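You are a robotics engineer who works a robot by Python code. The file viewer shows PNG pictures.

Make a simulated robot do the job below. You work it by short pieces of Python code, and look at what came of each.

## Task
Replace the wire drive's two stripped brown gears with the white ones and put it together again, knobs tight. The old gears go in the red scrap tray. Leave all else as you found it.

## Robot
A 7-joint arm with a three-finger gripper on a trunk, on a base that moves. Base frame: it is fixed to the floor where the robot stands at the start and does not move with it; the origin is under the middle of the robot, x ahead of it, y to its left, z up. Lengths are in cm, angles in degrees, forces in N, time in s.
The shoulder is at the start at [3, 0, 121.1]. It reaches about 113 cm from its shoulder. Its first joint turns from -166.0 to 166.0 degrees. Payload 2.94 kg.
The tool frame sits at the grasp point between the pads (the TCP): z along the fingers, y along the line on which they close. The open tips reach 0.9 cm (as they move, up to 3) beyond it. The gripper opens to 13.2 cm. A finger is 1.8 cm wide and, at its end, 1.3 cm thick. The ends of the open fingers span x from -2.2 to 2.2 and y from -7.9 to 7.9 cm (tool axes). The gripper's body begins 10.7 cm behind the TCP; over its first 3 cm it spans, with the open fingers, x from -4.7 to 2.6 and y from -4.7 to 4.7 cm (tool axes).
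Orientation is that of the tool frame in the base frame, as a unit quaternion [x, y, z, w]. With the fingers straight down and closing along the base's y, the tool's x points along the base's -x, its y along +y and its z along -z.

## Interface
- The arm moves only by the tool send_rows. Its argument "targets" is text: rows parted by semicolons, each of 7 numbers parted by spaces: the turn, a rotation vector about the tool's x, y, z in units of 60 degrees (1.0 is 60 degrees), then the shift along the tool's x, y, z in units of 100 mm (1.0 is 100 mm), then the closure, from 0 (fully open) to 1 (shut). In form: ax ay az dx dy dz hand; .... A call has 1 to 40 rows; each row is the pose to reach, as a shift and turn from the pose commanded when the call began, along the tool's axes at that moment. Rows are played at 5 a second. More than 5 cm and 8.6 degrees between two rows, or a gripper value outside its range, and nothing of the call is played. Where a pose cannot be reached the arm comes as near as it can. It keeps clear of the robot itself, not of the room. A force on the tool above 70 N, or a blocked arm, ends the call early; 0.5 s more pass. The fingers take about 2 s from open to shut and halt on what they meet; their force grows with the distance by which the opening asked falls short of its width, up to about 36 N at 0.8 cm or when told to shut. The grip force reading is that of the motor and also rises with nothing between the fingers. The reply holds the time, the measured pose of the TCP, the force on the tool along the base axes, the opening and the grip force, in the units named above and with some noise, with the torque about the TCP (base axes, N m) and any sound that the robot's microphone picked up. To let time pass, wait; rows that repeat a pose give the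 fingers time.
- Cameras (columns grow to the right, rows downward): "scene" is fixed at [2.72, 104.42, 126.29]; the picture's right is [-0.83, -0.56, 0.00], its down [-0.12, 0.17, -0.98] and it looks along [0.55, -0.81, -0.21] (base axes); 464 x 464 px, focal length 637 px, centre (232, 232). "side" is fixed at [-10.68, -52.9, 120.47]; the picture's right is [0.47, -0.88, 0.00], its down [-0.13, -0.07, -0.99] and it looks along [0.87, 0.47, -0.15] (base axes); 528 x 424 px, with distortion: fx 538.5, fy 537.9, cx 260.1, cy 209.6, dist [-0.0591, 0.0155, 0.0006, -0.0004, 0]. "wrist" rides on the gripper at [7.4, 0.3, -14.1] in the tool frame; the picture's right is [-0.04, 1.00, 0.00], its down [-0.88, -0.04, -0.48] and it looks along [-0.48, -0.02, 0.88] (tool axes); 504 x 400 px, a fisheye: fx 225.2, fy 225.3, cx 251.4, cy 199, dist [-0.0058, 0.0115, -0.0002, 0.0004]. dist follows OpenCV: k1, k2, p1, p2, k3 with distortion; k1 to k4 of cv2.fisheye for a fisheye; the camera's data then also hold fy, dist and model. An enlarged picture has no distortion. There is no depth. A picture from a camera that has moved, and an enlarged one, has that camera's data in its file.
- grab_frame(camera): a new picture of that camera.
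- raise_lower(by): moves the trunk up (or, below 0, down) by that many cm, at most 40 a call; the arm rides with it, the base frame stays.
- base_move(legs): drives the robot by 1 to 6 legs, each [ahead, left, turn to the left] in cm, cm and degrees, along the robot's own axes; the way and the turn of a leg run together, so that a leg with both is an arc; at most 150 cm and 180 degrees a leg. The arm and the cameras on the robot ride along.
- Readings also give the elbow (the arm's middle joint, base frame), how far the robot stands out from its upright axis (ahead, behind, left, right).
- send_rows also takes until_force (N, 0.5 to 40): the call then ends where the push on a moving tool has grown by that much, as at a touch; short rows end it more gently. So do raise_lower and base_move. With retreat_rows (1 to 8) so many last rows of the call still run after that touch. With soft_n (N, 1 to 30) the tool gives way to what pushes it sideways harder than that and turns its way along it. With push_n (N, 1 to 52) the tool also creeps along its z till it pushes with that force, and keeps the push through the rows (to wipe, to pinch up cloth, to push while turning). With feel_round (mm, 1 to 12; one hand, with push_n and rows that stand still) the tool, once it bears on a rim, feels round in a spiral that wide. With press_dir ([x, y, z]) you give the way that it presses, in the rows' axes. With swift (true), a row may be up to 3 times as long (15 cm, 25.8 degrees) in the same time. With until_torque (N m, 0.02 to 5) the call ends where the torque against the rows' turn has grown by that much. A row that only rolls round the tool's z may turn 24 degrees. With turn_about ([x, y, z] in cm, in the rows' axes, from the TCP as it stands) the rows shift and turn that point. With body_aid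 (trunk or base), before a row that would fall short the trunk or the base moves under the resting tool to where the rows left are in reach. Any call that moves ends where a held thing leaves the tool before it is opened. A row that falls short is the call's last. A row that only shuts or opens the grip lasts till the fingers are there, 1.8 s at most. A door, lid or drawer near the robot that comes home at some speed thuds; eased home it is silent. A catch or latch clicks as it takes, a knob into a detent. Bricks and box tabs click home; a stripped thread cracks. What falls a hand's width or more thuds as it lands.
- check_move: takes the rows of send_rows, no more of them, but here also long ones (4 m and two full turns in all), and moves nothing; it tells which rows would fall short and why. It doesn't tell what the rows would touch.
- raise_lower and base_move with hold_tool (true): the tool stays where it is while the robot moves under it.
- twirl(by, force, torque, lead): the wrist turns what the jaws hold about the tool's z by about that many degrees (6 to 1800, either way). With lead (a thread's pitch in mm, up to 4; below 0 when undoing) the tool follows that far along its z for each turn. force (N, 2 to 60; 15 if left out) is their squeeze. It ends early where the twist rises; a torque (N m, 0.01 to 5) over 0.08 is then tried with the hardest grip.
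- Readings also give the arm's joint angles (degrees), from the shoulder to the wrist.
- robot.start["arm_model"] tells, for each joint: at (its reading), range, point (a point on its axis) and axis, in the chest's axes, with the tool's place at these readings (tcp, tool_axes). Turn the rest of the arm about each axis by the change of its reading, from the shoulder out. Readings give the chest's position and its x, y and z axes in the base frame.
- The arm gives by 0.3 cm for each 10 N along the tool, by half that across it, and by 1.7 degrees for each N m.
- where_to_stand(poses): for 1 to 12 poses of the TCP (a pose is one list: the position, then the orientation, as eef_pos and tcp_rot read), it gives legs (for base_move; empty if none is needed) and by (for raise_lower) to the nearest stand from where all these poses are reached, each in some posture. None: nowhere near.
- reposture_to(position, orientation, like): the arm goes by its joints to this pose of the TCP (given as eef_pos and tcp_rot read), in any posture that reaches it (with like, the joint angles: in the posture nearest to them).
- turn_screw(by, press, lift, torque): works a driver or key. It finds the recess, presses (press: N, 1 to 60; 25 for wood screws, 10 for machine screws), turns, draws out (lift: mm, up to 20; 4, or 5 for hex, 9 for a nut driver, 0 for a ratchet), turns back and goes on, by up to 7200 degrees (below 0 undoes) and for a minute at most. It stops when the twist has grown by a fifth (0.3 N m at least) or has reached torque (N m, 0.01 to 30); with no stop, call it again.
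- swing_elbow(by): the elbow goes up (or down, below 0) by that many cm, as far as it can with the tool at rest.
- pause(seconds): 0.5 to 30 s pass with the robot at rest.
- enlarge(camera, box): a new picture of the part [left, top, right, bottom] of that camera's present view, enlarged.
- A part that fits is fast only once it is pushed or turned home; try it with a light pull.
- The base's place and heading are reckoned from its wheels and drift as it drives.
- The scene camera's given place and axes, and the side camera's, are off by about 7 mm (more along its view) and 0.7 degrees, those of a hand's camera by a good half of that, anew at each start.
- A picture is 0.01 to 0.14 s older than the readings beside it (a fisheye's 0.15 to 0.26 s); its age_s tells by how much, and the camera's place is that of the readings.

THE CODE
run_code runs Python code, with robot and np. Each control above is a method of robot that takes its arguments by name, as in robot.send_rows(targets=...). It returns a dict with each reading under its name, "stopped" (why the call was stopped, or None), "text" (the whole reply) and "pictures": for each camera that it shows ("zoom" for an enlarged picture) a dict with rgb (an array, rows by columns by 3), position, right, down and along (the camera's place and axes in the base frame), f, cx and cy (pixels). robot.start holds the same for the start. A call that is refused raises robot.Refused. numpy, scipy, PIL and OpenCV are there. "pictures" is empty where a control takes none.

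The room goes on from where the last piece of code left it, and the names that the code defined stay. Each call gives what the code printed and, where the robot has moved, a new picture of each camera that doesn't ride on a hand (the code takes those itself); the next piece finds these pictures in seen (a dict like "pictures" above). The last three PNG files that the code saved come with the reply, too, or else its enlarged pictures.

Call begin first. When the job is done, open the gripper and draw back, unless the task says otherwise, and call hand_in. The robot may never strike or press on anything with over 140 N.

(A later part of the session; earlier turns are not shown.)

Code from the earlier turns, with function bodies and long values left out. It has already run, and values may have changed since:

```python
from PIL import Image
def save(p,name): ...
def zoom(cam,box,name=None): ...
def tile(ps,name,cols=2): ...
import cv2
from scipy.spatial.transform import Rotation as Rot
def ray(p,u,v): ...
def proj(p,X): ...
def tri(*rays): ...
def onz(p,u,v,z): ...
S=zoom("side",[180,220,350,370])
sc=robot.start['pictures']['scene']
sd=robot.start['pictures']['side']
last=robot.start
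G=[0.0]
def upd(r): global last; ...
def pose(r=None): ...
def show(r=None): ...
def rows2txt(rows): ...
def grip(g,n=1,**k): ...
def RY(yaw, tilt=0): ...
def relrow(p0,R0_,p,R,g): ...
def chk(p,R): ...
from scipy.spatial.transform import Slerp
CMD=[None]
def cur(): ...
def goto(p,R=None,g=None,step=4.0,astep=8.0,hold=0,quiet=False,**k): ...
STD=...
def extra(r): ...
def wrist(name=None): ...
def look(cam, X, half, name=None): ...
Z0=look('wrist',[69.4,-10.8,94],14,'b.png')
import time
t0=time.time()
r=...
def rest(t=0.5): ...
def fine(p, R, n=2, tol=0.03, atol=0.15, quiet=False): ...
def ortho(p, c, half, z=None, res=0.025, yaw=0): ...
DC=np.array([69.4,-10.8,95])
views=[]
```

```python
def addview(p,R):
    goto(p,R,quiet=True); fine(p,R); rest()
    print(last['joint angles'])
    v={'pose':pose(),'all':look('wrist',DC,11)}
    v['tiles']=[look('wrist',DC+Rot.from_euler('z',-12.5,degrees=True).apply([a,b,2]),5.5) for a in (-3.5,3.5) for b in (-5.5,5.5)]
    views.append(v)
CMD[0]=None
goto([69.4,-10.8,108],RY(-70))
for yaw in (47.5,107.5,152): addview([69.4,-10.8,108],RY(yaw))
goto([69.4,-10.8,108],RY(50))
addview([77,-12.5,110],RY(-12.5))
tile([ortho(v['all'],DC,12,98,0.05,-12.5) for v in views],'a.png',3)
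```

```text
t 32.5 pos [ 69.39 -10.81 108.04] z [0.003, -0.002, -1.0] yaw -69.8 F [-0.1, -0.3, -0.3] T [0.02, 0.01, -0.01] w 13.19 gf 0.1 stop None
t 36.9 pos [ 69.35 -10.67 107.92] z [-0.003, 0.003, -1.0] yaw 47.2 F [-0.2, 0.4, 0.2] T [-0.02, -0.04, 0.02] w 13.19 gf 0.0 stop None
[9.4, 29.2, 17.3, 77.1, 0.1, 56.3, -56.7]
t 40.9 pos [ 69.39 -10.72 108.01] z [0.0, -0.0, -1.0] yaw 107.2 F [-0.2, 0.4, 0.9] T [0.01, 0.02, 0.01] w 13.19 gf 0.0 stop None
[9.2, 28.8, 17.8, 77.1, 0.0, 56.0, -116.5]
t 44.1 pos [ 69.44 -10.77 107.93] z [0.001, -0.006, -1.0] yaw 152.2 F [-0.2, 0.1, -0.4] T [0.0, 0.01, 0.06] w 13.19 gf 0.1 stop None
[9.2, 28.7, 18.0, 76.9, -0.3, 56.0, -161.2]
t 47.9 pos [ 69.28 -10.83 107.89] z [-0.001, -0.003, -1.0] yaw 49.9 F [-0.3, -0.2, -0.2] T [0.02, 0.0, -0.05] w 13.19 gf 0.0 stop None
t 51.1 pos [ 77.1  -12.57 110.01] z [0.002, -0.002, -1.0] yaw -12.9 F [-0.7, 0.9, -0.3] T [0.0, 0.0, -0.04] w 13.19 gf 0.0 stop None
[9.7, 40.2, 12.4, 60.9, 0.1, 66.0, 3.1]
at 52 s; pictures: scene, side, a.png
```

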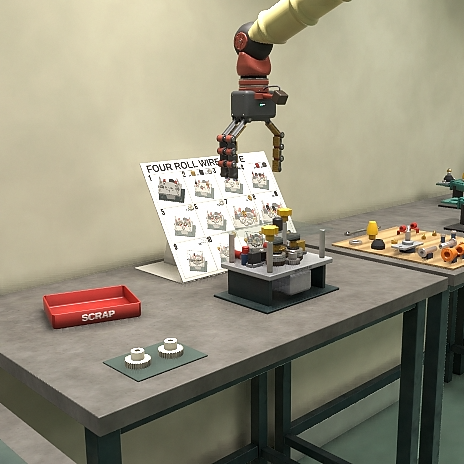

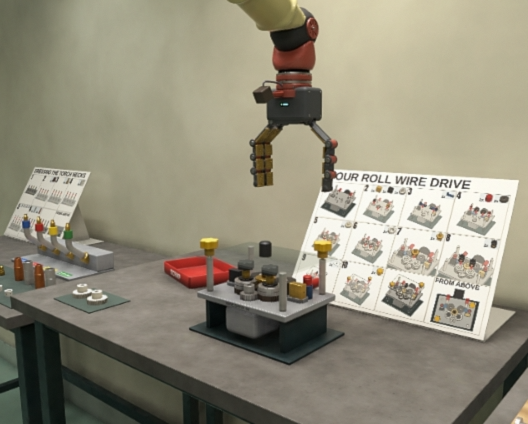

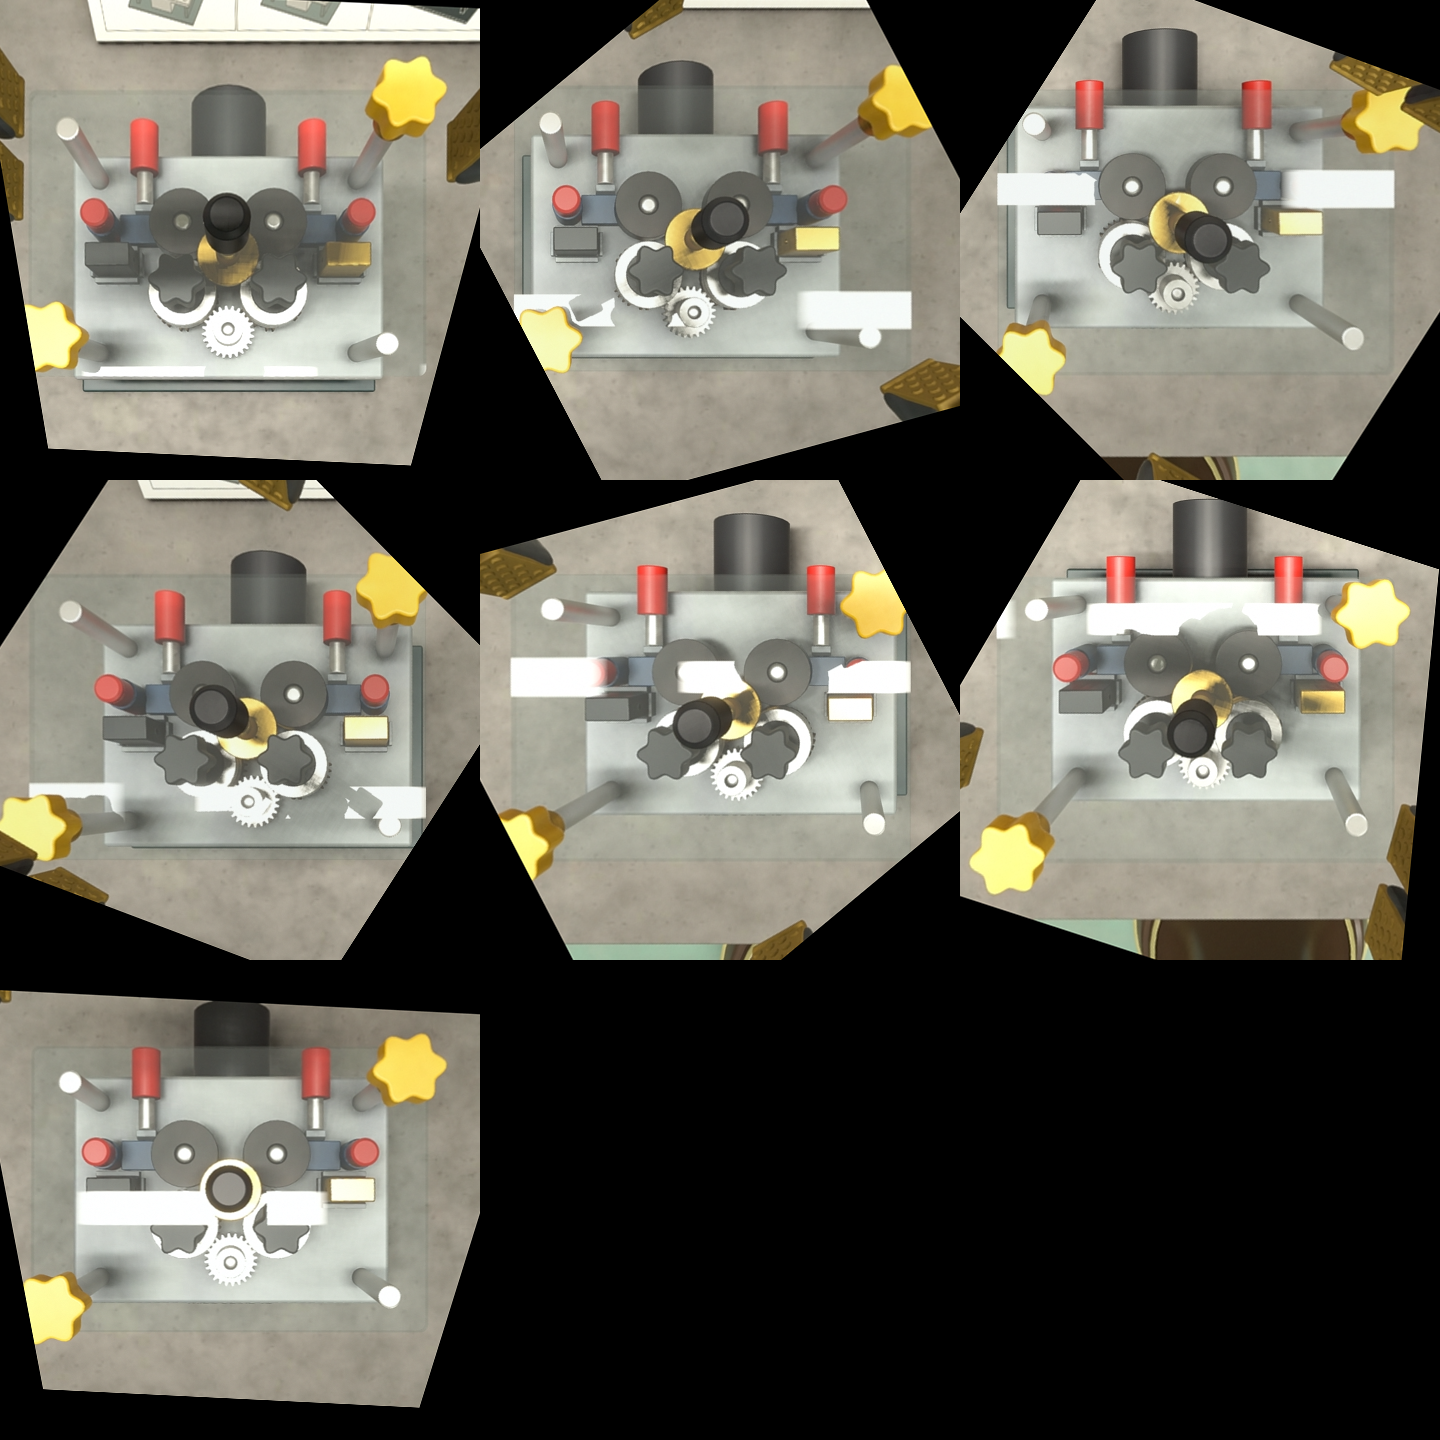

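```python
from scipy.optimize import least_squares, minimize
from scipy.ndimage import map_coordinates, gaussian_filter
def o2w(u,v,c,half,z,res,yaw):
    n=int(round(2*half/res)); U=(u-(n-1)/2)*res; V=(v-(n-1)/2)*res
    cs,sn=np.cos(np.radians(yaw)),np.sin(np.radians(yaw))
    return np.array([c[0]-V*cs+U*sn,c[1]-V*sn-U*cs,z])
def pproj(p,X):
    D=np.asarray(X,float)-np.array(p['position']); w=D@np.array(p['along'])
    return np.stack([p['cx']+p['f']*(D@np.array(p['right']))/w,p['cy']+p['f']*(D@np.array(p['down']))/w],-1)
def circfit(p,X,r,search=0.12,angs=None,sign=0,rs=None):
    # edge fit of a level circle at height X[2]; returns centre, radius, rms, inlier share
    im=gaussian_filter(np.asarray(p['rgb']).astype(float),(0.8,0.8,0))
    th=np.radians(np.arange(0,360,5) if angs is None else np.array(angs,float))
    X=np.array(X,float)
    for it,s in enumerate((search,search*0.6,min(search*0.4,0.05))):
        rr=r+np.arange(-s,s+1e-9,0.005)
        P=np.stack([X[0]+np.outer(np.cos(th),rr),X[1]+np.outer(np.sin(th),rr),np.full((len(th),len(rr)),X[2])],-1)
        uv=pproj(p,P)
        I=np.stack([map_coordinates(im[...,c],[uv[...,1],uv[...,0]],order=1,mode='nearest') for c in range(3)],-1)
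        I=gaussian_filter(I,(0,1.5,0)); g=np.gradient(I,axis=1)
        m=np.linalg.norm(g,axis=-1) if sign==0 else sign*g.sum(-1)
        k=m.argmax(1); ok=(k>1)&(k<len(rr)-2)
        E=P[np.arange(len(th)),k][ok,:2]
        if len(E)<8: return X,r,9,0
        f=lambda q:np.linalg.norm(E-q[:2],axis=1)-(q[2] if rs is None else rs)
        q=least_squares(f,[X[0],X[1],r],loss='cauchy',f_scale=0.012).x
        X[:2]=q[:2]; r=q[2] if rs is None else rs; e=f(q)
    inl=np.abs(e)<0.025
    return X,r,float(np.sqrt(np.mean(e[inl]**2))) if inl.any() else 9,inl.sum()/len(th)
picks=[{'pBL':(68,128),'pFR':(387,343),'pinL':(182,221),'pinR':(273,221),'capL':(94,212),'capR':(361,212),'pin':(228,329)},
{'pBL':(550,124),'pFR':(870,337),'pinL':(648,204),'capL':(566,199),'capR':(834,199),'pin':(694,312)},
{'pBL':(1034,124),'pFR':(1353,338),'pinL':(1132,187),'pinR':(1223,187),'pin':(1177,294)},
{'pBL':(70,611),'pFR':(390,825),'pinR':(293,694),'capL':(107,688),'capR':(375,688),'pin':(247,801)},
{'pBL':(552,609),'pFR':(874,824),'pinR':(777,672),'pin':(731,780)},
{'pBL':(1036,609),'pFR':(1356,824),'pinL':(1157,663),'pinR':(1248,663),'capL':(1067,669),'capR':(1335,669),'pin':(1202,771)},
{'pBL':(70,1082),'pFR':(389,1297),'pinL':(184,1154),'pinR':(276,1154),'capL':(95,1151),'capR':(365,1151),'pin':(230,1262)}]
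def mkray(p,X):
    o=np.array(p['position']); d=X-o; return o,d/np.linalg.norm(d)
RAY={}
for i,pk in enumerate(picks):
    for k,(u,v) in pk.items():
        RAY.setdefault(k,{})[i]=mkray(views[i]['all'],o2w(u%480,v%480,DC,12,98,0.05,-12.5))
F={k:tri(*v.values())[0] for k,v in RAY.items()}
for k in F: print(k,F[k],np.round(tri(*RAY[k].values())[1],2))
rad={'pBL':0.55,'pFR':0.55,'pinL':0.36,'pinR':0.36,'capL':0.76,'capR':0.76,'pin':0.36}
obs=[];ims=[]
for k in F:
    for i,(o,d) in RAY[k].items():
        X=o+d*(F[k][2]-o[2])/d[2]
        cand=views[i]['tiles']; dd=[np.abs(pproj(t,X)-252).max() for t in cand]; t=cand[int(np.argmin(dd))] if min(dd)<225 else views[i]['all']
        Xc,r,e,sh=circfit(t,X,rad[k],0.12,sign=-1 if k[:3]=='pin' else 0)
        im=ortho(t,Xc,1.2,res=0.015); cv2.circle(im,(int(79.5*16),int(79.5*16)),int(r/0.015*16),(0,255,0),1,cv2.LINE_AA,4); cv2.putText(im,'%s%d %.2f %.2f'%(k,i,r,sh),(2,12),0,0.4,(0,0,255)); ims.append(im)
        obs.append((k,i,Xc,r,e,sh))
tile(ims,'a.png',8)
```

```text
pBL [76.72 -3.81 98.  ] [0.18 0.15 0.19 0.22 0.11 0.24 0.24]
pFR [ 62.79 -17.13  97.94] [0.22 0.21 0.17 0.21 0.19 0.26 0.22]
pinL [72.39 -8.34 94.32] [0.26 0.18 0.11 0.32 0.17]
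pinR [ 71.16 -13.47  94.18] [0.22 0.17 0.21 0.12 0.26 0.27]
capL [73.32 -3.73 95.78] [0.18 0.21 0.21 0.35 0.3 ]
capR [ 70.17 -18.02  95.75] [0.21 0.2  0.22 0.37 0.28]
pin [65.7  -9.55 94.26] [0.21 0.21 0.15 0.22 0.16 0.27 0.26]
at 52 s; pictures: a.png
```

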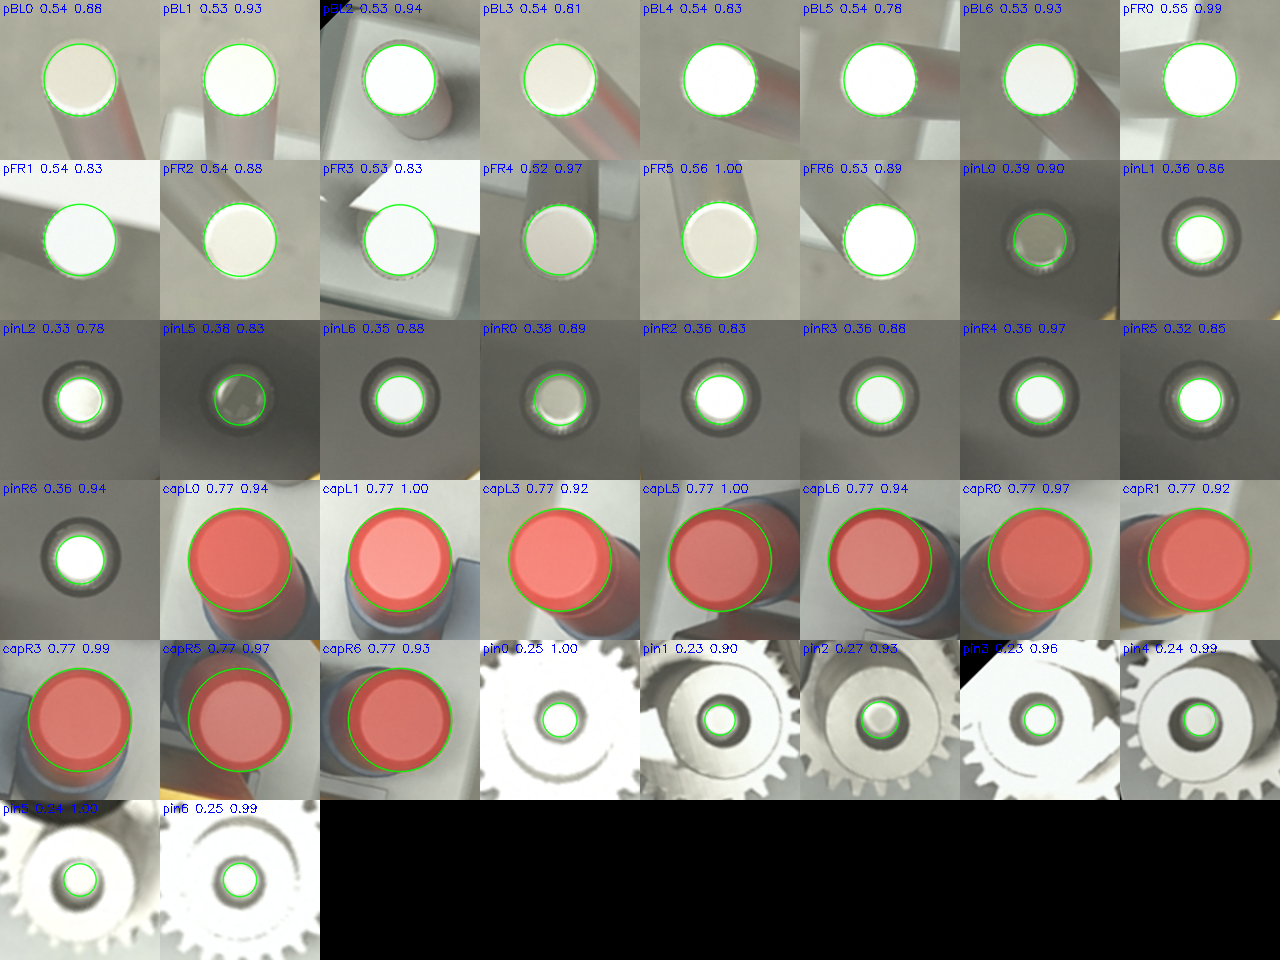

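```python
def camR(p): return np.stack([p['right'],p['down'],p['along']],1)
for v in views:
    p,R=v['pose']; c=v['all']
    print(R.inv().apply(c['position']-p), np.round((R.inv()*Rot.from_matrix(camR(c))).as_rotvec(degrees=True),2))
MR=Rot.from_rotvec(np.mean([(v['pose'][1].inv()*Rot.from_matrix(camR(v['all']))).as_rotvec() for v in views],0))
MT=np.mean([v['pose'][1].inv().apply(v['all']['position']-v['pose'][0]) for v in views],0)
def toolof(c):
    R=Rot.from_matrix(camR(c))*MR.inv(); return np.array(c['position'])-R.apply(MT),R
keys=list(F)
def ba(sp=0.05,sa=0.15):
    O=[(keys.index(k),i,Rot.from_matrix(camR(views[i]['all'])).inv().apply(mkray(views[i]['all'],X)[1])) for k,i,X,r,e,sh in obs]
    T=[toolof(v['all']) for v in views]; nv=len(views)
    def res(x,full=True):
        ht=x[:3];hr=Rot.from_rotvec(x[3:6],degrees=True);N=x[6:6+6*nv].reshape(-1,6);P=x[6+6*nv:].reshape(-1,3)
        cams=[]
        for i in range(nv):
            R=Rot.from_rotvec(N[i,3:],degrees=True)*T[i][1]; cams.append((T[i][0]+N[i,:3]+R.apply(MT+ht),R*hr*MR))
        out=[]
        for k,i,d in O:
            q=cams[i][1].inv().apply(P[k]-cams[i][0]); out+=list(np.cross(q,d)/0.015)
        if not full: return np.array(out)*0.015
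        return np.r_[out,ht/0.4,x[3:6]/0.4,(N[:,:3]/sp).ravel(),(N[:,3:]/sa).ravel()]
    s=least_squares(res,np.r_[np.zeros(6+6*nv),np.array([F[k] for k in keys]).ravel()])
    x=s.x; cov=np.linalg.inv(s.jac.T@s.jac)
    print('he',x[:6],'sd',np.sqrt(np.diag(cov))[:6],'rms',res(x,False).std())
    print(x[6:6+6*nv].reshape(-1,6))
    for k,P in zip(keys,x[6+6*nv:].reshape(-1,3)): print(k,P)
    return x
x=ba()
```

```text
[  7.53   0.37 -14.17] [-22.16 -22.92  90.49]
[  7.38   0.35 -14.1 ] [-21.97 -22.96  90.22]
[  7.3    0.19 -14.  ] [-21.79 -22.86  90.31]
[  7.49   0.27 -14.12] [-21.99 -22.83  90.38]
[  7.34   0.27 -14.15] [-21.85 -22.7   90.29]
[  7.24   0.43 -14.11] [-21.95 -23.02  90.41]
[  7.41   0.17 -14.07] [-22.03 -22.69  90.47]
he [ 0.18 -0.19 -0.01 -0.06  0.13  0.32] sd [0.07 0.07 0.4  0.11 0.11 0.32] rms 0.007887310224983955
[[ 0.07 -0.04 -0.01  0.02  0.05 -0.01]
 [-0.05  0.02  0.01  0.02  0.04 -0.09]
 [-0.   -0.02 -0.   -0.05  0.01  0.01]
 [-0.01 -0.01  0.06 -0.02 -0.08 -0.02]
 [-0.05  0.02 -0.08 -0.04  0.17  0.04]
 [ 0.06 -0.   -0.02  0.08 -0.1   0.03]
 [-0.02  0.04  0.05  0.01 -0.03 -0.  ]]
pBL [76.97 -3.66 97.23]
pFR [ 62.53 -17.29  97.18]
pinL [72.4  -8.28 93.37]
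pinR [ 71.2  -13.59  93.37]
capL [73.5  -3.58 94.86]
capR [ 70.15 -18.3   94.83]
pin [65.55 -9.5  93.16]
at 52 s; pictures: none, as the robot has not moved
```

```python
F={k:P for k,P in zip(keys,x[6+6*len(views):].reshape(-1,3))}
HE=x[:6].copy()
def fixcam(p):
    t,R=toolof(p); Rc=(R*Rot.from_rotvec(HE[3:],degrees=True)*MR).as_matrix()
    q=dict(p); q.update(position=t+R.apply(MT+HE[:3]),right=Rc[:,0],down=Rc[:,1],along=Rc[:,2],tool=(t,R)); return q
p0,Rc=cur(); box=None
for i,d in enumerate([(0,0,2),(2,0,0),(-2,0,0),(0,2,0),(0,-2,0),(0,0,2),(0,0,0),(0,0,0)]):
    if any(d): goto(p0+np.array(d),quiet=True)
    goto(p0,quiet=True); rest()
    if box is None:
        uv=proj(wrist(),(F['pinL']+F['pinR'])/2); box=[int(uv[0]-42),int(uv[1]-42),int(uv[0]+42),int(uv[1]+42)]
    z=fixcam(zoom('wrist',box))
    A=circfit(z,F['pinL'],0.36,0.15,sign=-1)[0]; B=circfit(z,F['pinR'],0.36,0.15,sign=-1)[0]
    print(d,pose()[0],(pose()[1]*Rc.inv()).as_rotvec(degrees=True),'| cam',z['tool'][0],(z['tool'][1]*Rc.inv()).as_rotvec(degrees=True),'| px',pproj(z,A),pproj(z,B),'| w',(A+B)[:2]/2)
print(z['f'])
```

```text
(0, 0, 2) [ 77.04 -12.43 109.9 ] [ 0.01  0.11 -0.24] | cam [ 76.83 -12.43 109.84] [ 0.02  0.19 -0.38] | px [363.74 278.47] [155.8  289.34] | w [ 71.62 -10.9 ]
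(2, 0, 0) [ 77.13 -12.36 110.07] [ 0.01  0.11 -0.24] | cam [ 76.97 -12.45 110.05] [-0.04  0.16 -0.38] | px [363.23 272.39] [155.25 283.62] | w [ 71.64 -10.92]
(-2, 0, 0) [ 77.24 -12.53 109.87] [ 0.01  0.11 -0.24] | cam [ 77.03 -12.48 110.  ] [-0.04  0.16 -0.37] | px [368.46 269.73] [159.32 280.15] | w [ 71.66 -10.81]
(0, 2, 0) [ 77.08 -12.42 109.96] [ 0.01  0.11 -0.24] | cam [ 76.96 -12.52 109.99] [-0.11  0.23 -0.36] | px [365.13 272.42] [156.28 283.31] | w [ 71.62 -10.97]
(0, -2, 0) [ 77.17 -12.52 110.03] [ 0.01  0.11 -0.24] | cam [ 76.92 -12.53 110.03] [-0.12  0.24 -0.36] | px [367.25 273.82] [158.92 284.3 ] | w [ 71.62 -10.93]
(0, 0, 2) [ 77.13 -12.41 109.9 ] [ 0.01  0.11 -0.24] | cam [ 76.92 -12.48 110.03] [-0.11  0.25 -0.36] | px [364.2  275.26] [155.95 285.98] | w [ 71.64 -10.96]
(0, 0, 0) [ 77.11 -12.41 109.91] [ 0.01  0.11 -0.24] | cam [ 76.91 -12.48 110.04] [-0.11  0.24 -0.36] | px [364.18 275.01] [155.97 285.9 ] | w [ 71.62 -10.96]
(0, 0, 0) [ 77.11 -12.41 109.91] [ 0.01  0.11 -0.24] | cam [ 76.89 -12.48 110.06] [-0.06  0.13 -0.32] | px [364.11 275.15] [155.92 285.88] | w [ 71.64 -10.96]
1075.0
at 67 s; pictures: scene, side, 190_zoom.png, 193_zoom.png, 196_zoom.png
```

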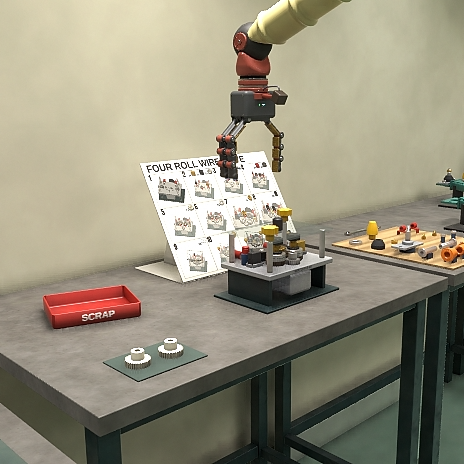

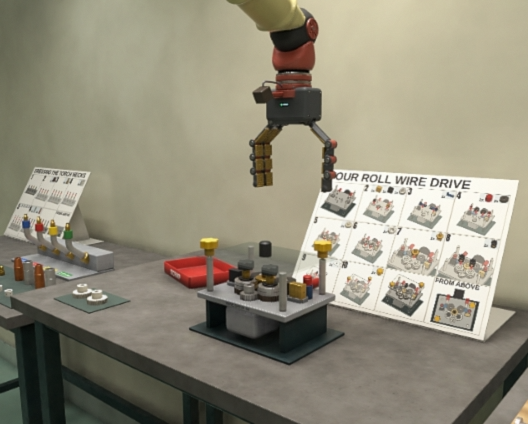

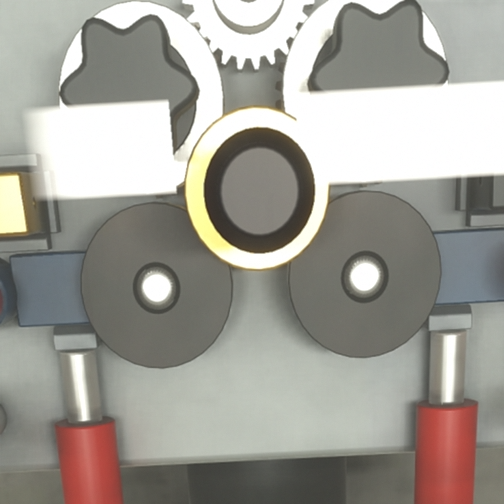

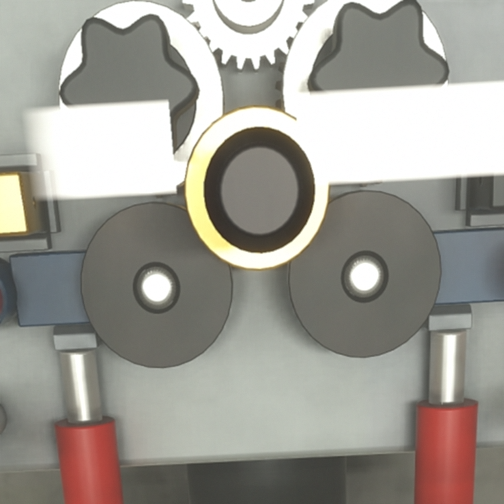

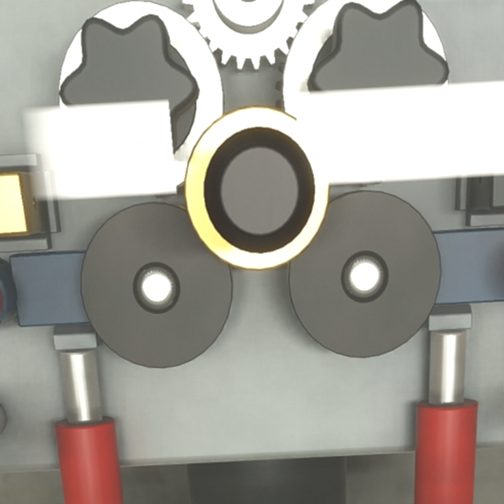

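```python
YAW=-12.8; O=np.array([69.75,-10.48,0]); RD=Rot.from_euler('z',YAW,degrees=True)
def D2W(a,b,z): return O+RD.apply([a,b,0])+[0,0,z]
def W2D(X): return RD.inv().apply(np.array(X)-O)
for k in F: print(k,W2D(F[k]))
def orthofish(p,c,half,z,res,yaw):
    n=int(round(2*half/res)); U,V=np.meshgrid(np.arange(n),np.arange(n))
    Ux=(U-(n-1)/2)*res; Vx=(V-(n-1)/2)*res; cs,sn=np.cos(np.radians(yaw)),np.sin(np.radians(yaw))
    P=np.stack([c[0]-Vx*cs+Ux*sn,c[1]-Vx*sn-Ux*cs,np.full(U.shape,z)],-1)-p['position']
    Q=P@camR(p); K=np.array([[p['f'],0,p['cx']],[0,p['fy'],p['cy']],[0,0,1.]])
    uv=cv2.fisheye.projectPoints(Q.reshape(1,-1,3),np.zeros(3),np.zeros(3),K,np.array(p['dist'],float))[0].reshape(n,n,2).astype(np.float32)
    return cv2.remap(np.asarray(p['rgb']).astype(np.uint8),uv[...,0],uv[...,1],cv2.INTER_CUBIC)
def gridlines(im,c,half,res,step):
    n=im.shape[0]; cd=W2D(c)
    for a in np.arange(np.ceil((cd[0]-half)/step)*step,cd[0]+half,step):
        v=int(round((n-1)/2-(a-cd[0])/res)); ov=im.copy(); cv2.line(ov,(0,v),(n,v),(0,255,255),1); im[:]=cv2.addWeighted(ov,0.35,im,0.65,0); cv2.putText(im,'%g'%round(a,1),(2,v-2),0,0.4,(0,0,255))
    for b in np.arange(np.ceil((cd[1]-half)/step)*step,cd[1]+half,step):
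        u=int(round((n-1)/2-(b-cd[1])/res)); ov=im.copy(); cv2.line(ov,(u,0),(u,n),(0,255,255),1); im[:]=cv2.addWeighted(ov,0.35,im,0.65,0); cv2.putText(im,'%g'%round(b,1),(u+2,12),0,0.4,(0,0,255))
    return im
goto(D2W(7,12,125),RY(YAW)); rest()
W1=fixcam(wrist())
c=D2W(0,10,0)
Image.fromarray(gridlines(orthofish(W1,c,55,83.7,0.1,YAW),c,55,0.1,10)).save('a.png')
```

```text
pBL [ 5.53  8.25 97.23]
pFR [-5.53 -8.24 97.18]
pinL [ 2.09  2.74 93.37]
pinR [ 2.1  -2.71 93.37]
capL [ 2.13  7.56 94.86]
capR [ 2.12 -7.54 94.83]
pin [-4.31  0.03 93.16]
t 68.2 pos [ 79.53  -0.32 125.16] z [-0.002, -0.002, -1.0] yaw -12.7 F [-0.8, -0.3, -0.3] T [0.01, -0.01, 0.0] w 13.19 gf 0.0 stop None
at 69 s; pictures: scene, side, a.png
```

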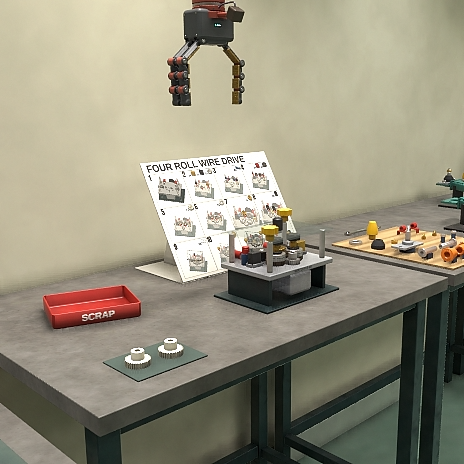

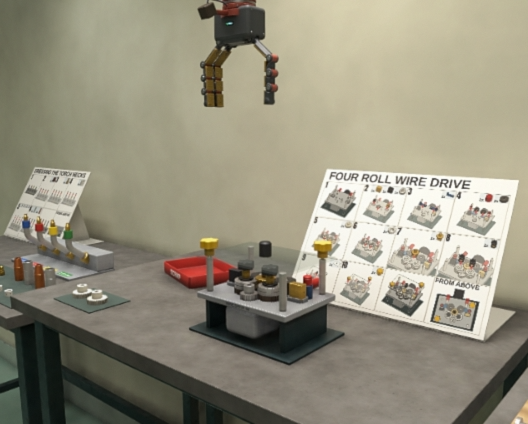

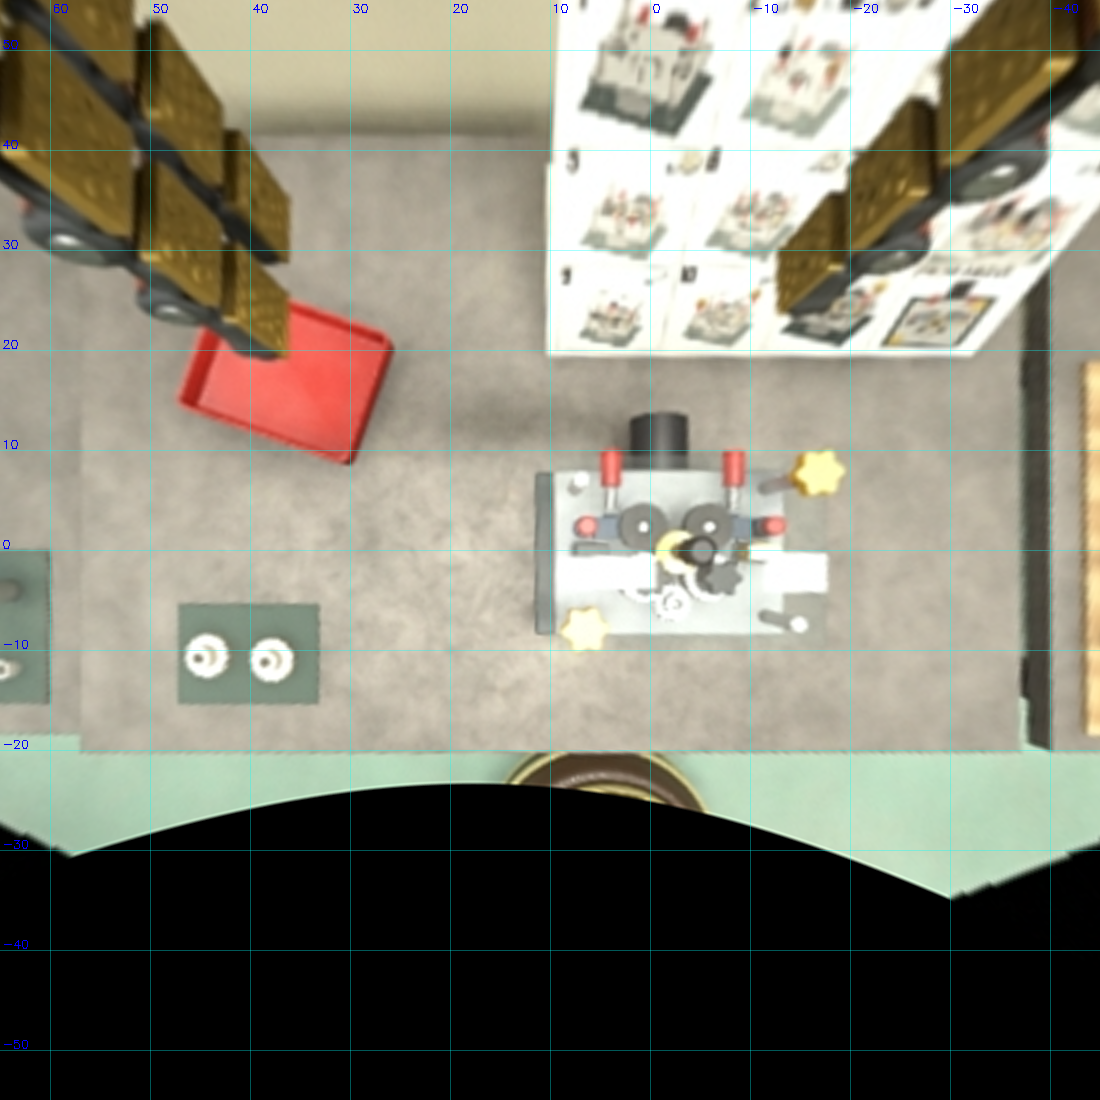

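```python
rad={'pBL':0.54,'pFR':0.54,'pinL':0.36,'pinR':0.36,'capL':0.77,'capR':0.77,'pin':0.24}
ims=[]
def addview2(p,R):
    goto(p,R,quiet=True); rest(); show()
    v={'pose':pose(),'all':look('wrist',DC,11)}
    v['tiles']=[look('wrist',DC+RD.apply([a,b,1]),5.5) for a in (-3.5,3.5) for b in (-5.5,5.5)]
    views.append(v); i=len(views)-1
    for k in keys:
        cand=v['tiles']; dd=[np.abs(pproj(t,F[k])-252).max() for t in cand]; t=cand[int(np.argmin(dd))]
        if min(dd)>225: continue
        tf=fixcam(t); sg=-1 if k[:3]=='pin' else 0
        Xc=circfit(tf,F[k],rad[k],0.25,sign=sg,rs=rad[k])[0]
        Xc,r,e,sh=circfit(tf,Xc,rad[k],0.1,sign=sg)
        ok=sh>0.7 and abs(r-rad[k])<0.05
        im=ortho(tf,Xc,1.2,res=0.015); cv2.circle(im,(int(79.5*16),int(79.5*16)),int(r/0.015*16),(0,255,0) if ok else (255,0,0),1,cv2.LINE_AA,4); cv2.putText(im,'%s%d %.2f %.2f'%(k,i,r,sh),(2,12),0,0.4,(0,0,255)); ims.append(im)
        if ok:
            o,d=ray(t,*pproj(tf,Xc)); obs.append((k,i,o+25*d,r,e,sh))
for a,b,z,yw in [(7,12,125,0),(5,15,108,0),(-5,0,110,0),(5,-15,108,0),(13,0,110,0),(3,0,120,0)]:
    addview2(D2W(a,b,z),RY(YAW+yw))
tile(ims,'a.png',8)
```

```text
t 70.1 pos [ 79.38  -0.19 125.02] z [-0.002, -0.002, -1.0] yaw -12.7 F [0.1, -0.3, 0.0] T [0.01, 0.0, -0.02] w 13.19 gf 0.0 stop None
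t 72.1 pos [ 78.03   3.18 107.99] z [-0.002, -0.002, -1.0] yaw -12.7 F [0.4, 0.1, 0.1] T [-0.04, 0.01, 0.0] w 13.19 gf 0.1 stop None
t 74.7 pos [ 64.85  -9.28 109.97] z [-0.002, -0.002, -1.0] yaw -13.3 F [0.0, 0.4, 0.3] T [0.0, 0.0, 0.03] w 13.19 gf 0.1 stop None
t 77.5 pos [ 71.39 -26.26 107.89] z [-0.004, -0.002, -1.0] yaw -13.3 F [0.3, 0.1, 0.3] T [0.01, -0.04, -0.02] w 13.19 gf 0.0 stop None
t 79.4 pos [ 82.62 -13.19 109.83] z [-0.004, -0.002, -1.0] yaw -13.3 F [0.8, 0.2, -0.6] T [-0.01, 0.04, 0.0] w 13.19 gf 0.1 stop None
t 81.9 pos [ 72.58 -11.03 120.02] z [-0.002, -0.002, -1.0] yaw -13.3 F [0.5, 0.4, 0.4] T [-0.01, -0.01, -0.02] w 13.19 gf 0.1 stop None
at 82 s; pictures: scene, side, a.png
```

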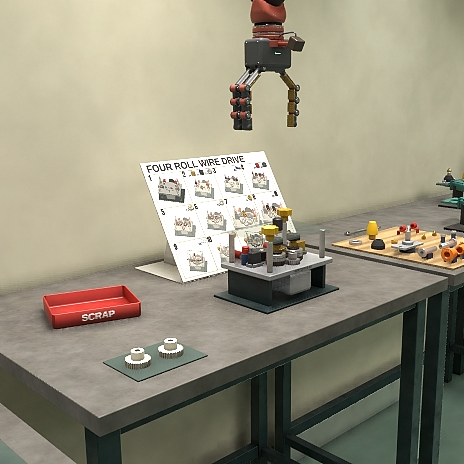

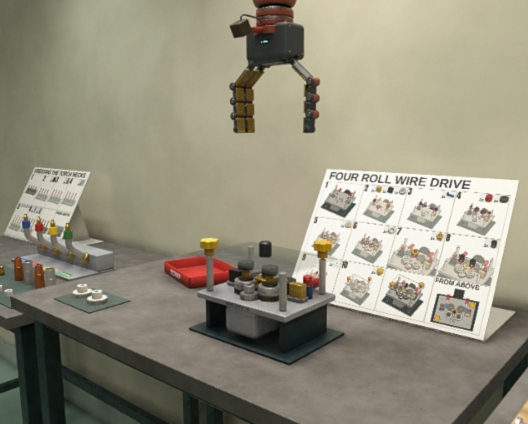

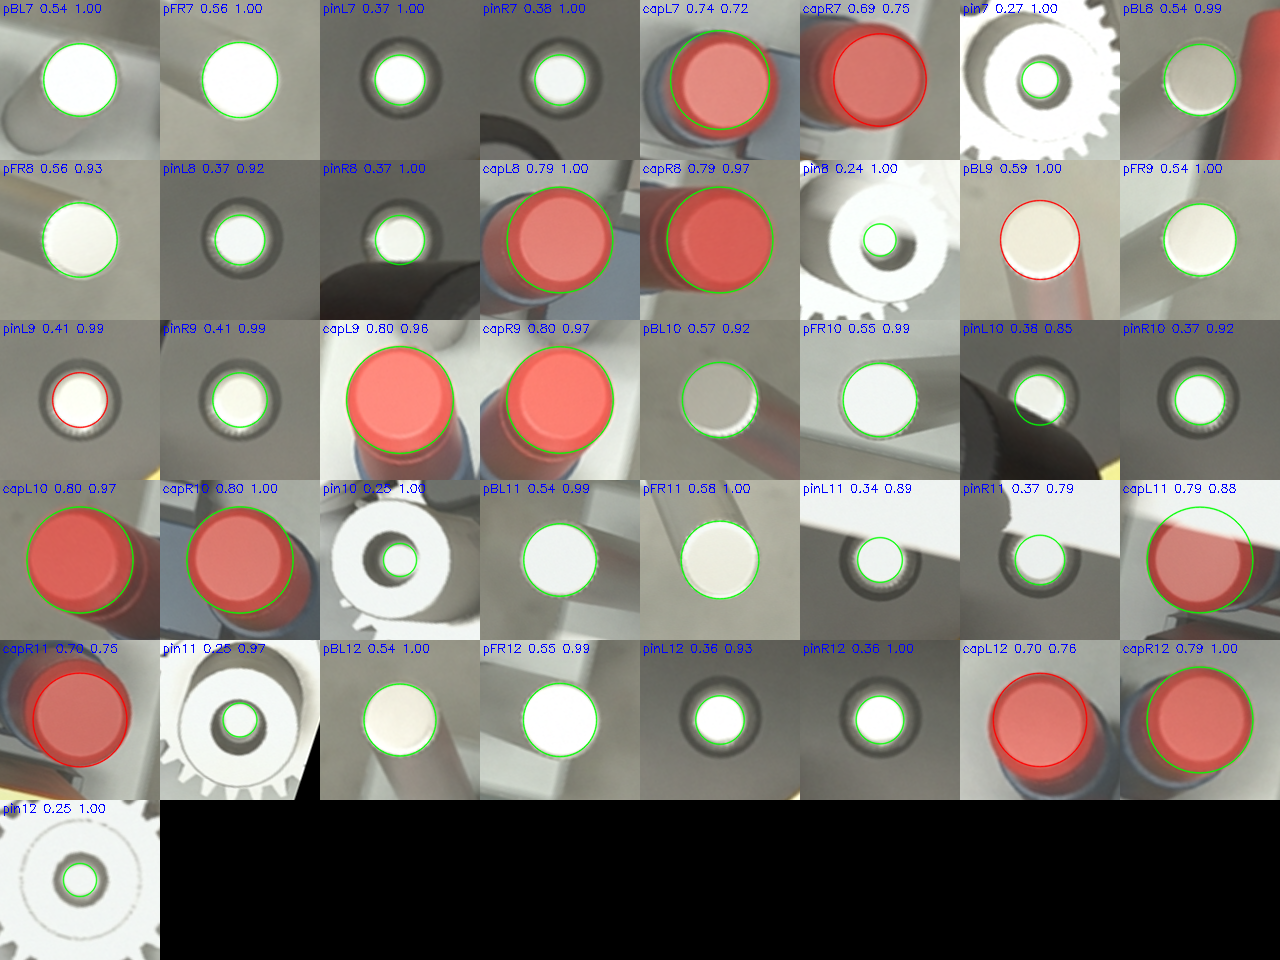

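```python
obs=[o for o in obs if not (o[0]=='capL' and o[1]==7)]
x=ba(0.06,0.12)
F={k:P for k,P in zip(keys,x[6+6*len(views):].reshape(-1,3))}; HE=x[:6].copy()
for k in F: print(k,W2D(F[k]))
SA=[zoom('side',b) for b in ([190,230,278,318],[256,230,344,318])]
CA=[zoom('scene',b) for b in ([218,203,296,281],[255,203,333,281])]
tile(SA,'a.png'); tile(CA,'b.png')
for p in SA+CA: print(p['rgb'].shape,{k:pproj(p,F[k]).round(0).tolist() for k in F})
```

```text
he [ 0.16 -0.27  0.   -0.04  0.09 -0.31] sd [0.04 0.04 0.4  0.08 0.08 0.13] rms 0.007818311461409874
[[ 0.06 -0.05 -0.02  0.01  0.05  0.02]
 [-0.06  0.02  0.02  0.    0.01 -0.06]
 [-0.   -0.02  0.01 -0.05  0.    0.02]
 [-0.01 -0.01  0.05 -0.03 -0.06 -0.01]
 [-0.07  0.02 -0.09 -0.03  0.12  0.  ]
 [ 0.07  0.   -0.01  0.04 -0.06  0.02]
 [-0.04  0.11  0.05  0.06 -0.03  0.  ]
 [ 0.03 -0.07 -0.04 -0.07 -0.11  0.05]
 [-0.08  0.04  0.04 -0.04  0.11 -0.04]
 [ 0.07  0.02 -0.12  0.03  0.08  0.02]
 [-0.1  -0.    0.02  0.01  0.02  0.03]
 [ 0.09 -0.01  0.02  0.02 -0.03  0.03]
 [ 0.02 -0.05  0.08 -0.03 -0.07 -0.07]]
pBL [76.85 -3.6  97.33]
pFR [ 62.63 -17.34  97.33]
pinL [72.35 -8.26 93.5 ]
pinR [ 71.22 -13.55  93.53]
capL [73.39 -3.57 95.  ]
capR [ 70.22 -18.25  94.99]
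pin [65.56 -9.56 93.35]
pBL [ 5.4   8.28 97.33]
pFR [-5.42 -8.26 97.33]
pinL [ 2.05  2.74 93.5 ]
pinR [ 2.11 -2.67 93.53]
capL [ 2.02  7.54 95.  ]
capR [ 2.18 -7.48 94.99]
pin [-4.29 -0.03 93.35]
(425, 528, 3) {'pBL': [341.0, 99.0], 'pFR': [495.0, 231.0], 'pinL': [390.0, 235.0], 'pinR': [504.0, 261.0], 'capL': [296.0, 175.0], 'capR': [613.0, 246.0], 'pin': [331.0, 292.0]}
(425, 528, 3) {'pBL': [23.0, 99.0], 'pFR': [177.0, 231.0], 'pinL': [72.0, 235.0], 'pinR': [186.0, 261.0], 'capL': [-22.0, 175.0], 'capR': [295.0, 246.0], 'pin': [13.0, 291.0]}
(464, 464, 3) {'pBL': [66.0, 201.0], 'pFR': [603.0, 181.0], 'pinL': [242.0, 297.0], 'pinR': [344.0, 272.0], 'capL': [147.0, 278.0], 'capR': [431.0, 213.0], 'pin': [426.0, 320.0]}
(464, 464, 3) {'pBL': [-154.0, 201.0], 'pFR': [383.0, 181.0], 'pinL': [22.0, 297.0], 'pinR': [124.0, 272.0], 'capL': [-73.0, 278.0], 'capR': [211.0, 213.0], 'pin': [205.0, 320.0]}
at 82 s; pictures: a.png, b.png
```

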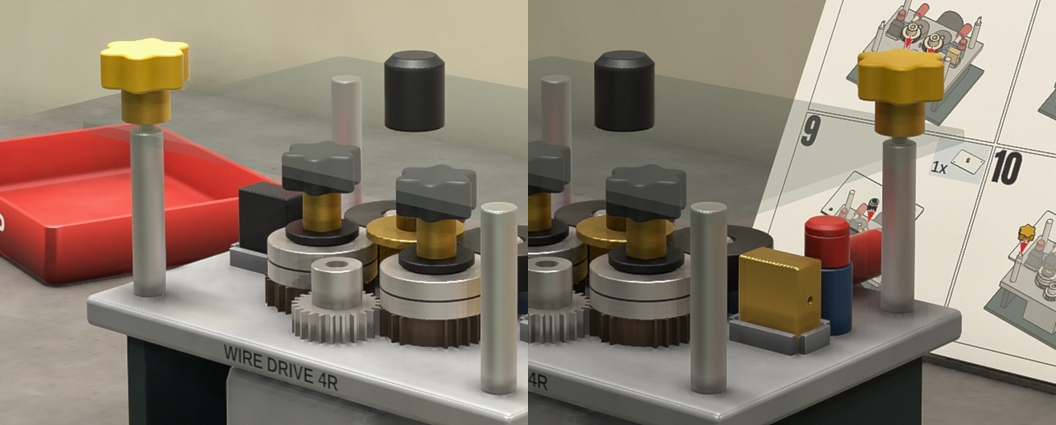

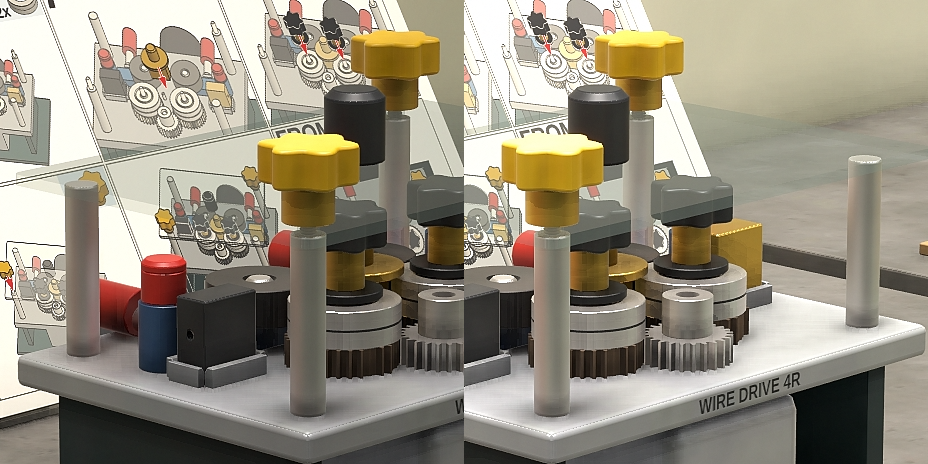

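```python
YAW=-12.2; O=np.r_[(F['pBL'][:2]+F['pFR'][:2])/2,0]; RD=Rot.from_euler('z',YAW,degrees=True)
for k in F: print(k,W2D(F[k]))
FX={}
def applyfx(p,x):
    q=dict(p); R=Rot.from_rotvec(x[3:],degrees=True)
    q.update(position=np.array(p['position'])+x[:3],right=R.apply(p['right']),down=R.apply(p['down']),along=R.apply(p['along'])); return q
def calfx(name,pairs):
    def res(x): return np.r_[np.concatenate([(pproj(applyfx(p,x),X)-uv)/1.5 for p,X,uv in pairs]),x[:3]/0.6,x[3:]/0.6]
    s=least_squares(res,np.zeros(6)); FX[name]=s.x; print(name,s.x,res(s.x)[:-6]*1.5)
PAIRS={'side':[(SA[0],F['pBL'],(346,78)),(SA[0],F['pFR'],(499,206)),(SA[1],F['capR'],(298.5,224))],
 'scene':[(CA[0],F['pBL'],(82,185)),(CA[1],F['pFR'],(401,160)),(CA[0],F['capL'],(163,261)),(CA[0],F['pinL'],(258,278))]}
for n in PAIRS: calfx(n,PAIRS[n])
SAf=[applyfx(p,FX['side']) for p in SA]; CAf=[applyfx(p,FX['scene']) for p in CA]
def T2(s,su,c,cu):
    X,e=tri(ray(SAf[s],*su),ray(CAf[c],*cu)); return W2D(X),round(e[0],2)
print('yA top',T2(0,(144.5,46),0,(308.5,141)))
print('yB top',T2(1,(373,57),0,(395.5,38)))
print('handle top',T2(0,(414.5,54),0,(355,89)))
print('kL top',T2(0,(321.5,149),1,(121,209)))
print('kR top',T2(0,(436,173),1,(228,184)))
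print('pinion top',T2(0,(337,262),1,(222,294)))
def zat(p,a,b,v):
    # height on the vertical at drive coords (a,b) that shows at picture row v
    z=np.linspace(80,115,3501); uv=pproj(p,D2W(a,b,0)+np.outer(z,[0,0,1])); k=np.abs(uv[:,1]-v).argmin(); return round(z[k],2),round(uv[k,0],1)
dS=RD.inv().apply(np.array(sd['position'])-O)[:2]; dS/=np.linalg.norm(dS); dC=RD.inv().apply(np.array(sc['position'])-O)[:2]; dC/=np.linalg.norm(dC)
def zfront(p,d,a,b,r,v): return zat(p,a+d[0]*r,b+d[1]*r,v)[0]
print('plate top',zfront(CAf[0],dC,-5.5,8.2,0.6,417),zfront(SAf[0],dS,-5.5,-8.2,0.6,394))
print('yA head bottom',zfront(CAf[0],dC,-5.5,8.2,1.6,192),'hub bottom',zfront(CAf[0],dC,-5.5,8.2,0.9,227))
print('handle bottom',zfront(SAf[0],dS,0,0,1.0,132))
for n,r,v in [('k head bottom',1.3,221),('washer top',1.2,266),('washer bot',1.2,274),('ring top',1.85,288),('ring bot',1.85,319),('gear bot',2.0,349)]: print(n,zfront(SAf[0],dS,-2.2,-2.7,r,v))
print('table',zfront(applyfx(S,FX['side']),dS,-8.2,-11.4,0,409))
```

```text
pBL [ 5.5   8.21 97.33]
pFR [-5.5  -8.21 97.33]
pinL [ 2.09  2.71 93.5 ]
pinR [ 2.09 -2.7  93.53]
capL [ 2.11  7.51 95.  ]
capR [ 2.11 -7.51 94.99]
pin [-4.28  0.01 93.35]
side [-0.24 -0.18 -0.48 -0.16  0.1   0.15] [-0.25 -0.29 -0.01  0.79  0.25 -0.49]
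scene [ 0.13 -0.17 -0.04  0.46 -0.22  0.15] [-0.5  -0.94 -0.88  0.27  0.27 -0.24  1.11  0.93]
yA top (array([ -5.5 ,   8.24, 100.44]), 0.07)
yB top (array([  5.47,  -8.23, 100.48]), 0.04)
handle top (array([ -0.01,   0.01, 100.36]), 0.01)
kL top (array([-1.94,  2.79, 96.74]), 0.0)
kR top (array([-2.07, -2.71, 96.81]), 0.02)
pinion top (array([-4.22, -0.  , 93.58]), 0.01)
plate top 91.18 91.19
yA head bottom 99.12 hub bottom 97.78
handle bottom 97.71
k head bottom 95.49
washer top 93.85
washer bot 93.57
ring top 93.27
ring bot 92.16
gear bot 91.14
table 83.93
at 82 s; pictures: none, as the robot has not moved
```

```python
def gw(w): return float(np.clip(1-w/13.2,0,1))
def fx(cam,p): return applyfx(p,FX[cam])
def lookf(cam,X,half=0,name=None):
    base=fx(cam,{'side':sd,'scene':sc}[cam]); uv=proj(base,X); d=np.linalg.norm(np.array(X)-base['position'])
    H,W=base['rgb'].shape[:2]; hw=max(half*base['f']/d,W/12); hh=hw*H/W
    u=min(max(uv[0],hw),W-hw); v=min(max(uv[1],hh),H-hh)
    return fx(cam,zoom(cam,[int(round(u-hw)),int(round(v-hh)),int(round(u+hw)),int(round(v+hh))],name))
def lookw(X,half,name=None): return fixcam(look('wrist',X,half,name))
goto(D2W(-10,22,112),RY(YAW),g=gw(3.2))
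goto(D2W(-10,22,88.5)); fine(D2W(-10,22,88.5),RY(YAW))
r=goto(D2W(-10,22,85.5),step=0.1,until_force=3)
rest(1); show(); print(last['mean force'] if 'mean force' in last else last['text'])
a=lookf('side',D2W(-10,22,86)); b=lookf('scene',D2W(-10,22,86)); c=lookw(D2W(-10,22,84),4)
print(c['tool'][0],W2D(c['tool'][0]))
tile([a,b,c],'a.png',3)
```

```text
t 84.5 pos [ 64.74  13.37 111.97] z [-0.006, -0.001, -1.0] yaw -12.6 F [0.2, 0.1, -0.1] T [0.02, 0.0, 0.01] w 3.21 gf 0.0 stop None
t 86.7 pos [64.95 13.22 88.41] z [-0.006, -0.001, -1.0] yaw -12.6 F [-0.5, -0.3, -0.4] T [0.02, -0.01, 0.03] w 3.21 gf 0.0 stop None
t 88.5 pos [64.77 13.12 88.31] z [-0.002, 0.002, -1.0] yaw -12.1 F [-0.7, -0.9, 0.3] T [-0.02, -0.02, -0.06] w 3.21 gf 0.0 stop None
t 92.5 pos [64.7  13.21 86.96] z [-0.002, 0.002, -1.0] yaw -12.1 F [0.0, -0.1, -0.2] T [0.02, -0.02, 0.0] w 3.21 gf 0.0 stop stopped in row 17: the force on the tool changed by as much as was asked; the commanded pose now lies on the row's line, as far along as the tool got
   >> stopped in row 17: the force on the tool changed by as much as was asked; the commanded pose now lies on the row's line, as far along as the tool got
t 93.5 pos [64.7  13.2  86.96] z [-0.002, 0.002, -1.0] yaw -12.1 F [-0.5, 0.5, 0.2] T [0.0, 0.01, 0.03] w 3.21 gf 0.0 stop None
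[-0.13, -0.26, -0.12]
[64.48 13.15 87.  ] [-10.13  21.97  87.  ]
at 93 s; pictures: scene, side, a.png
```

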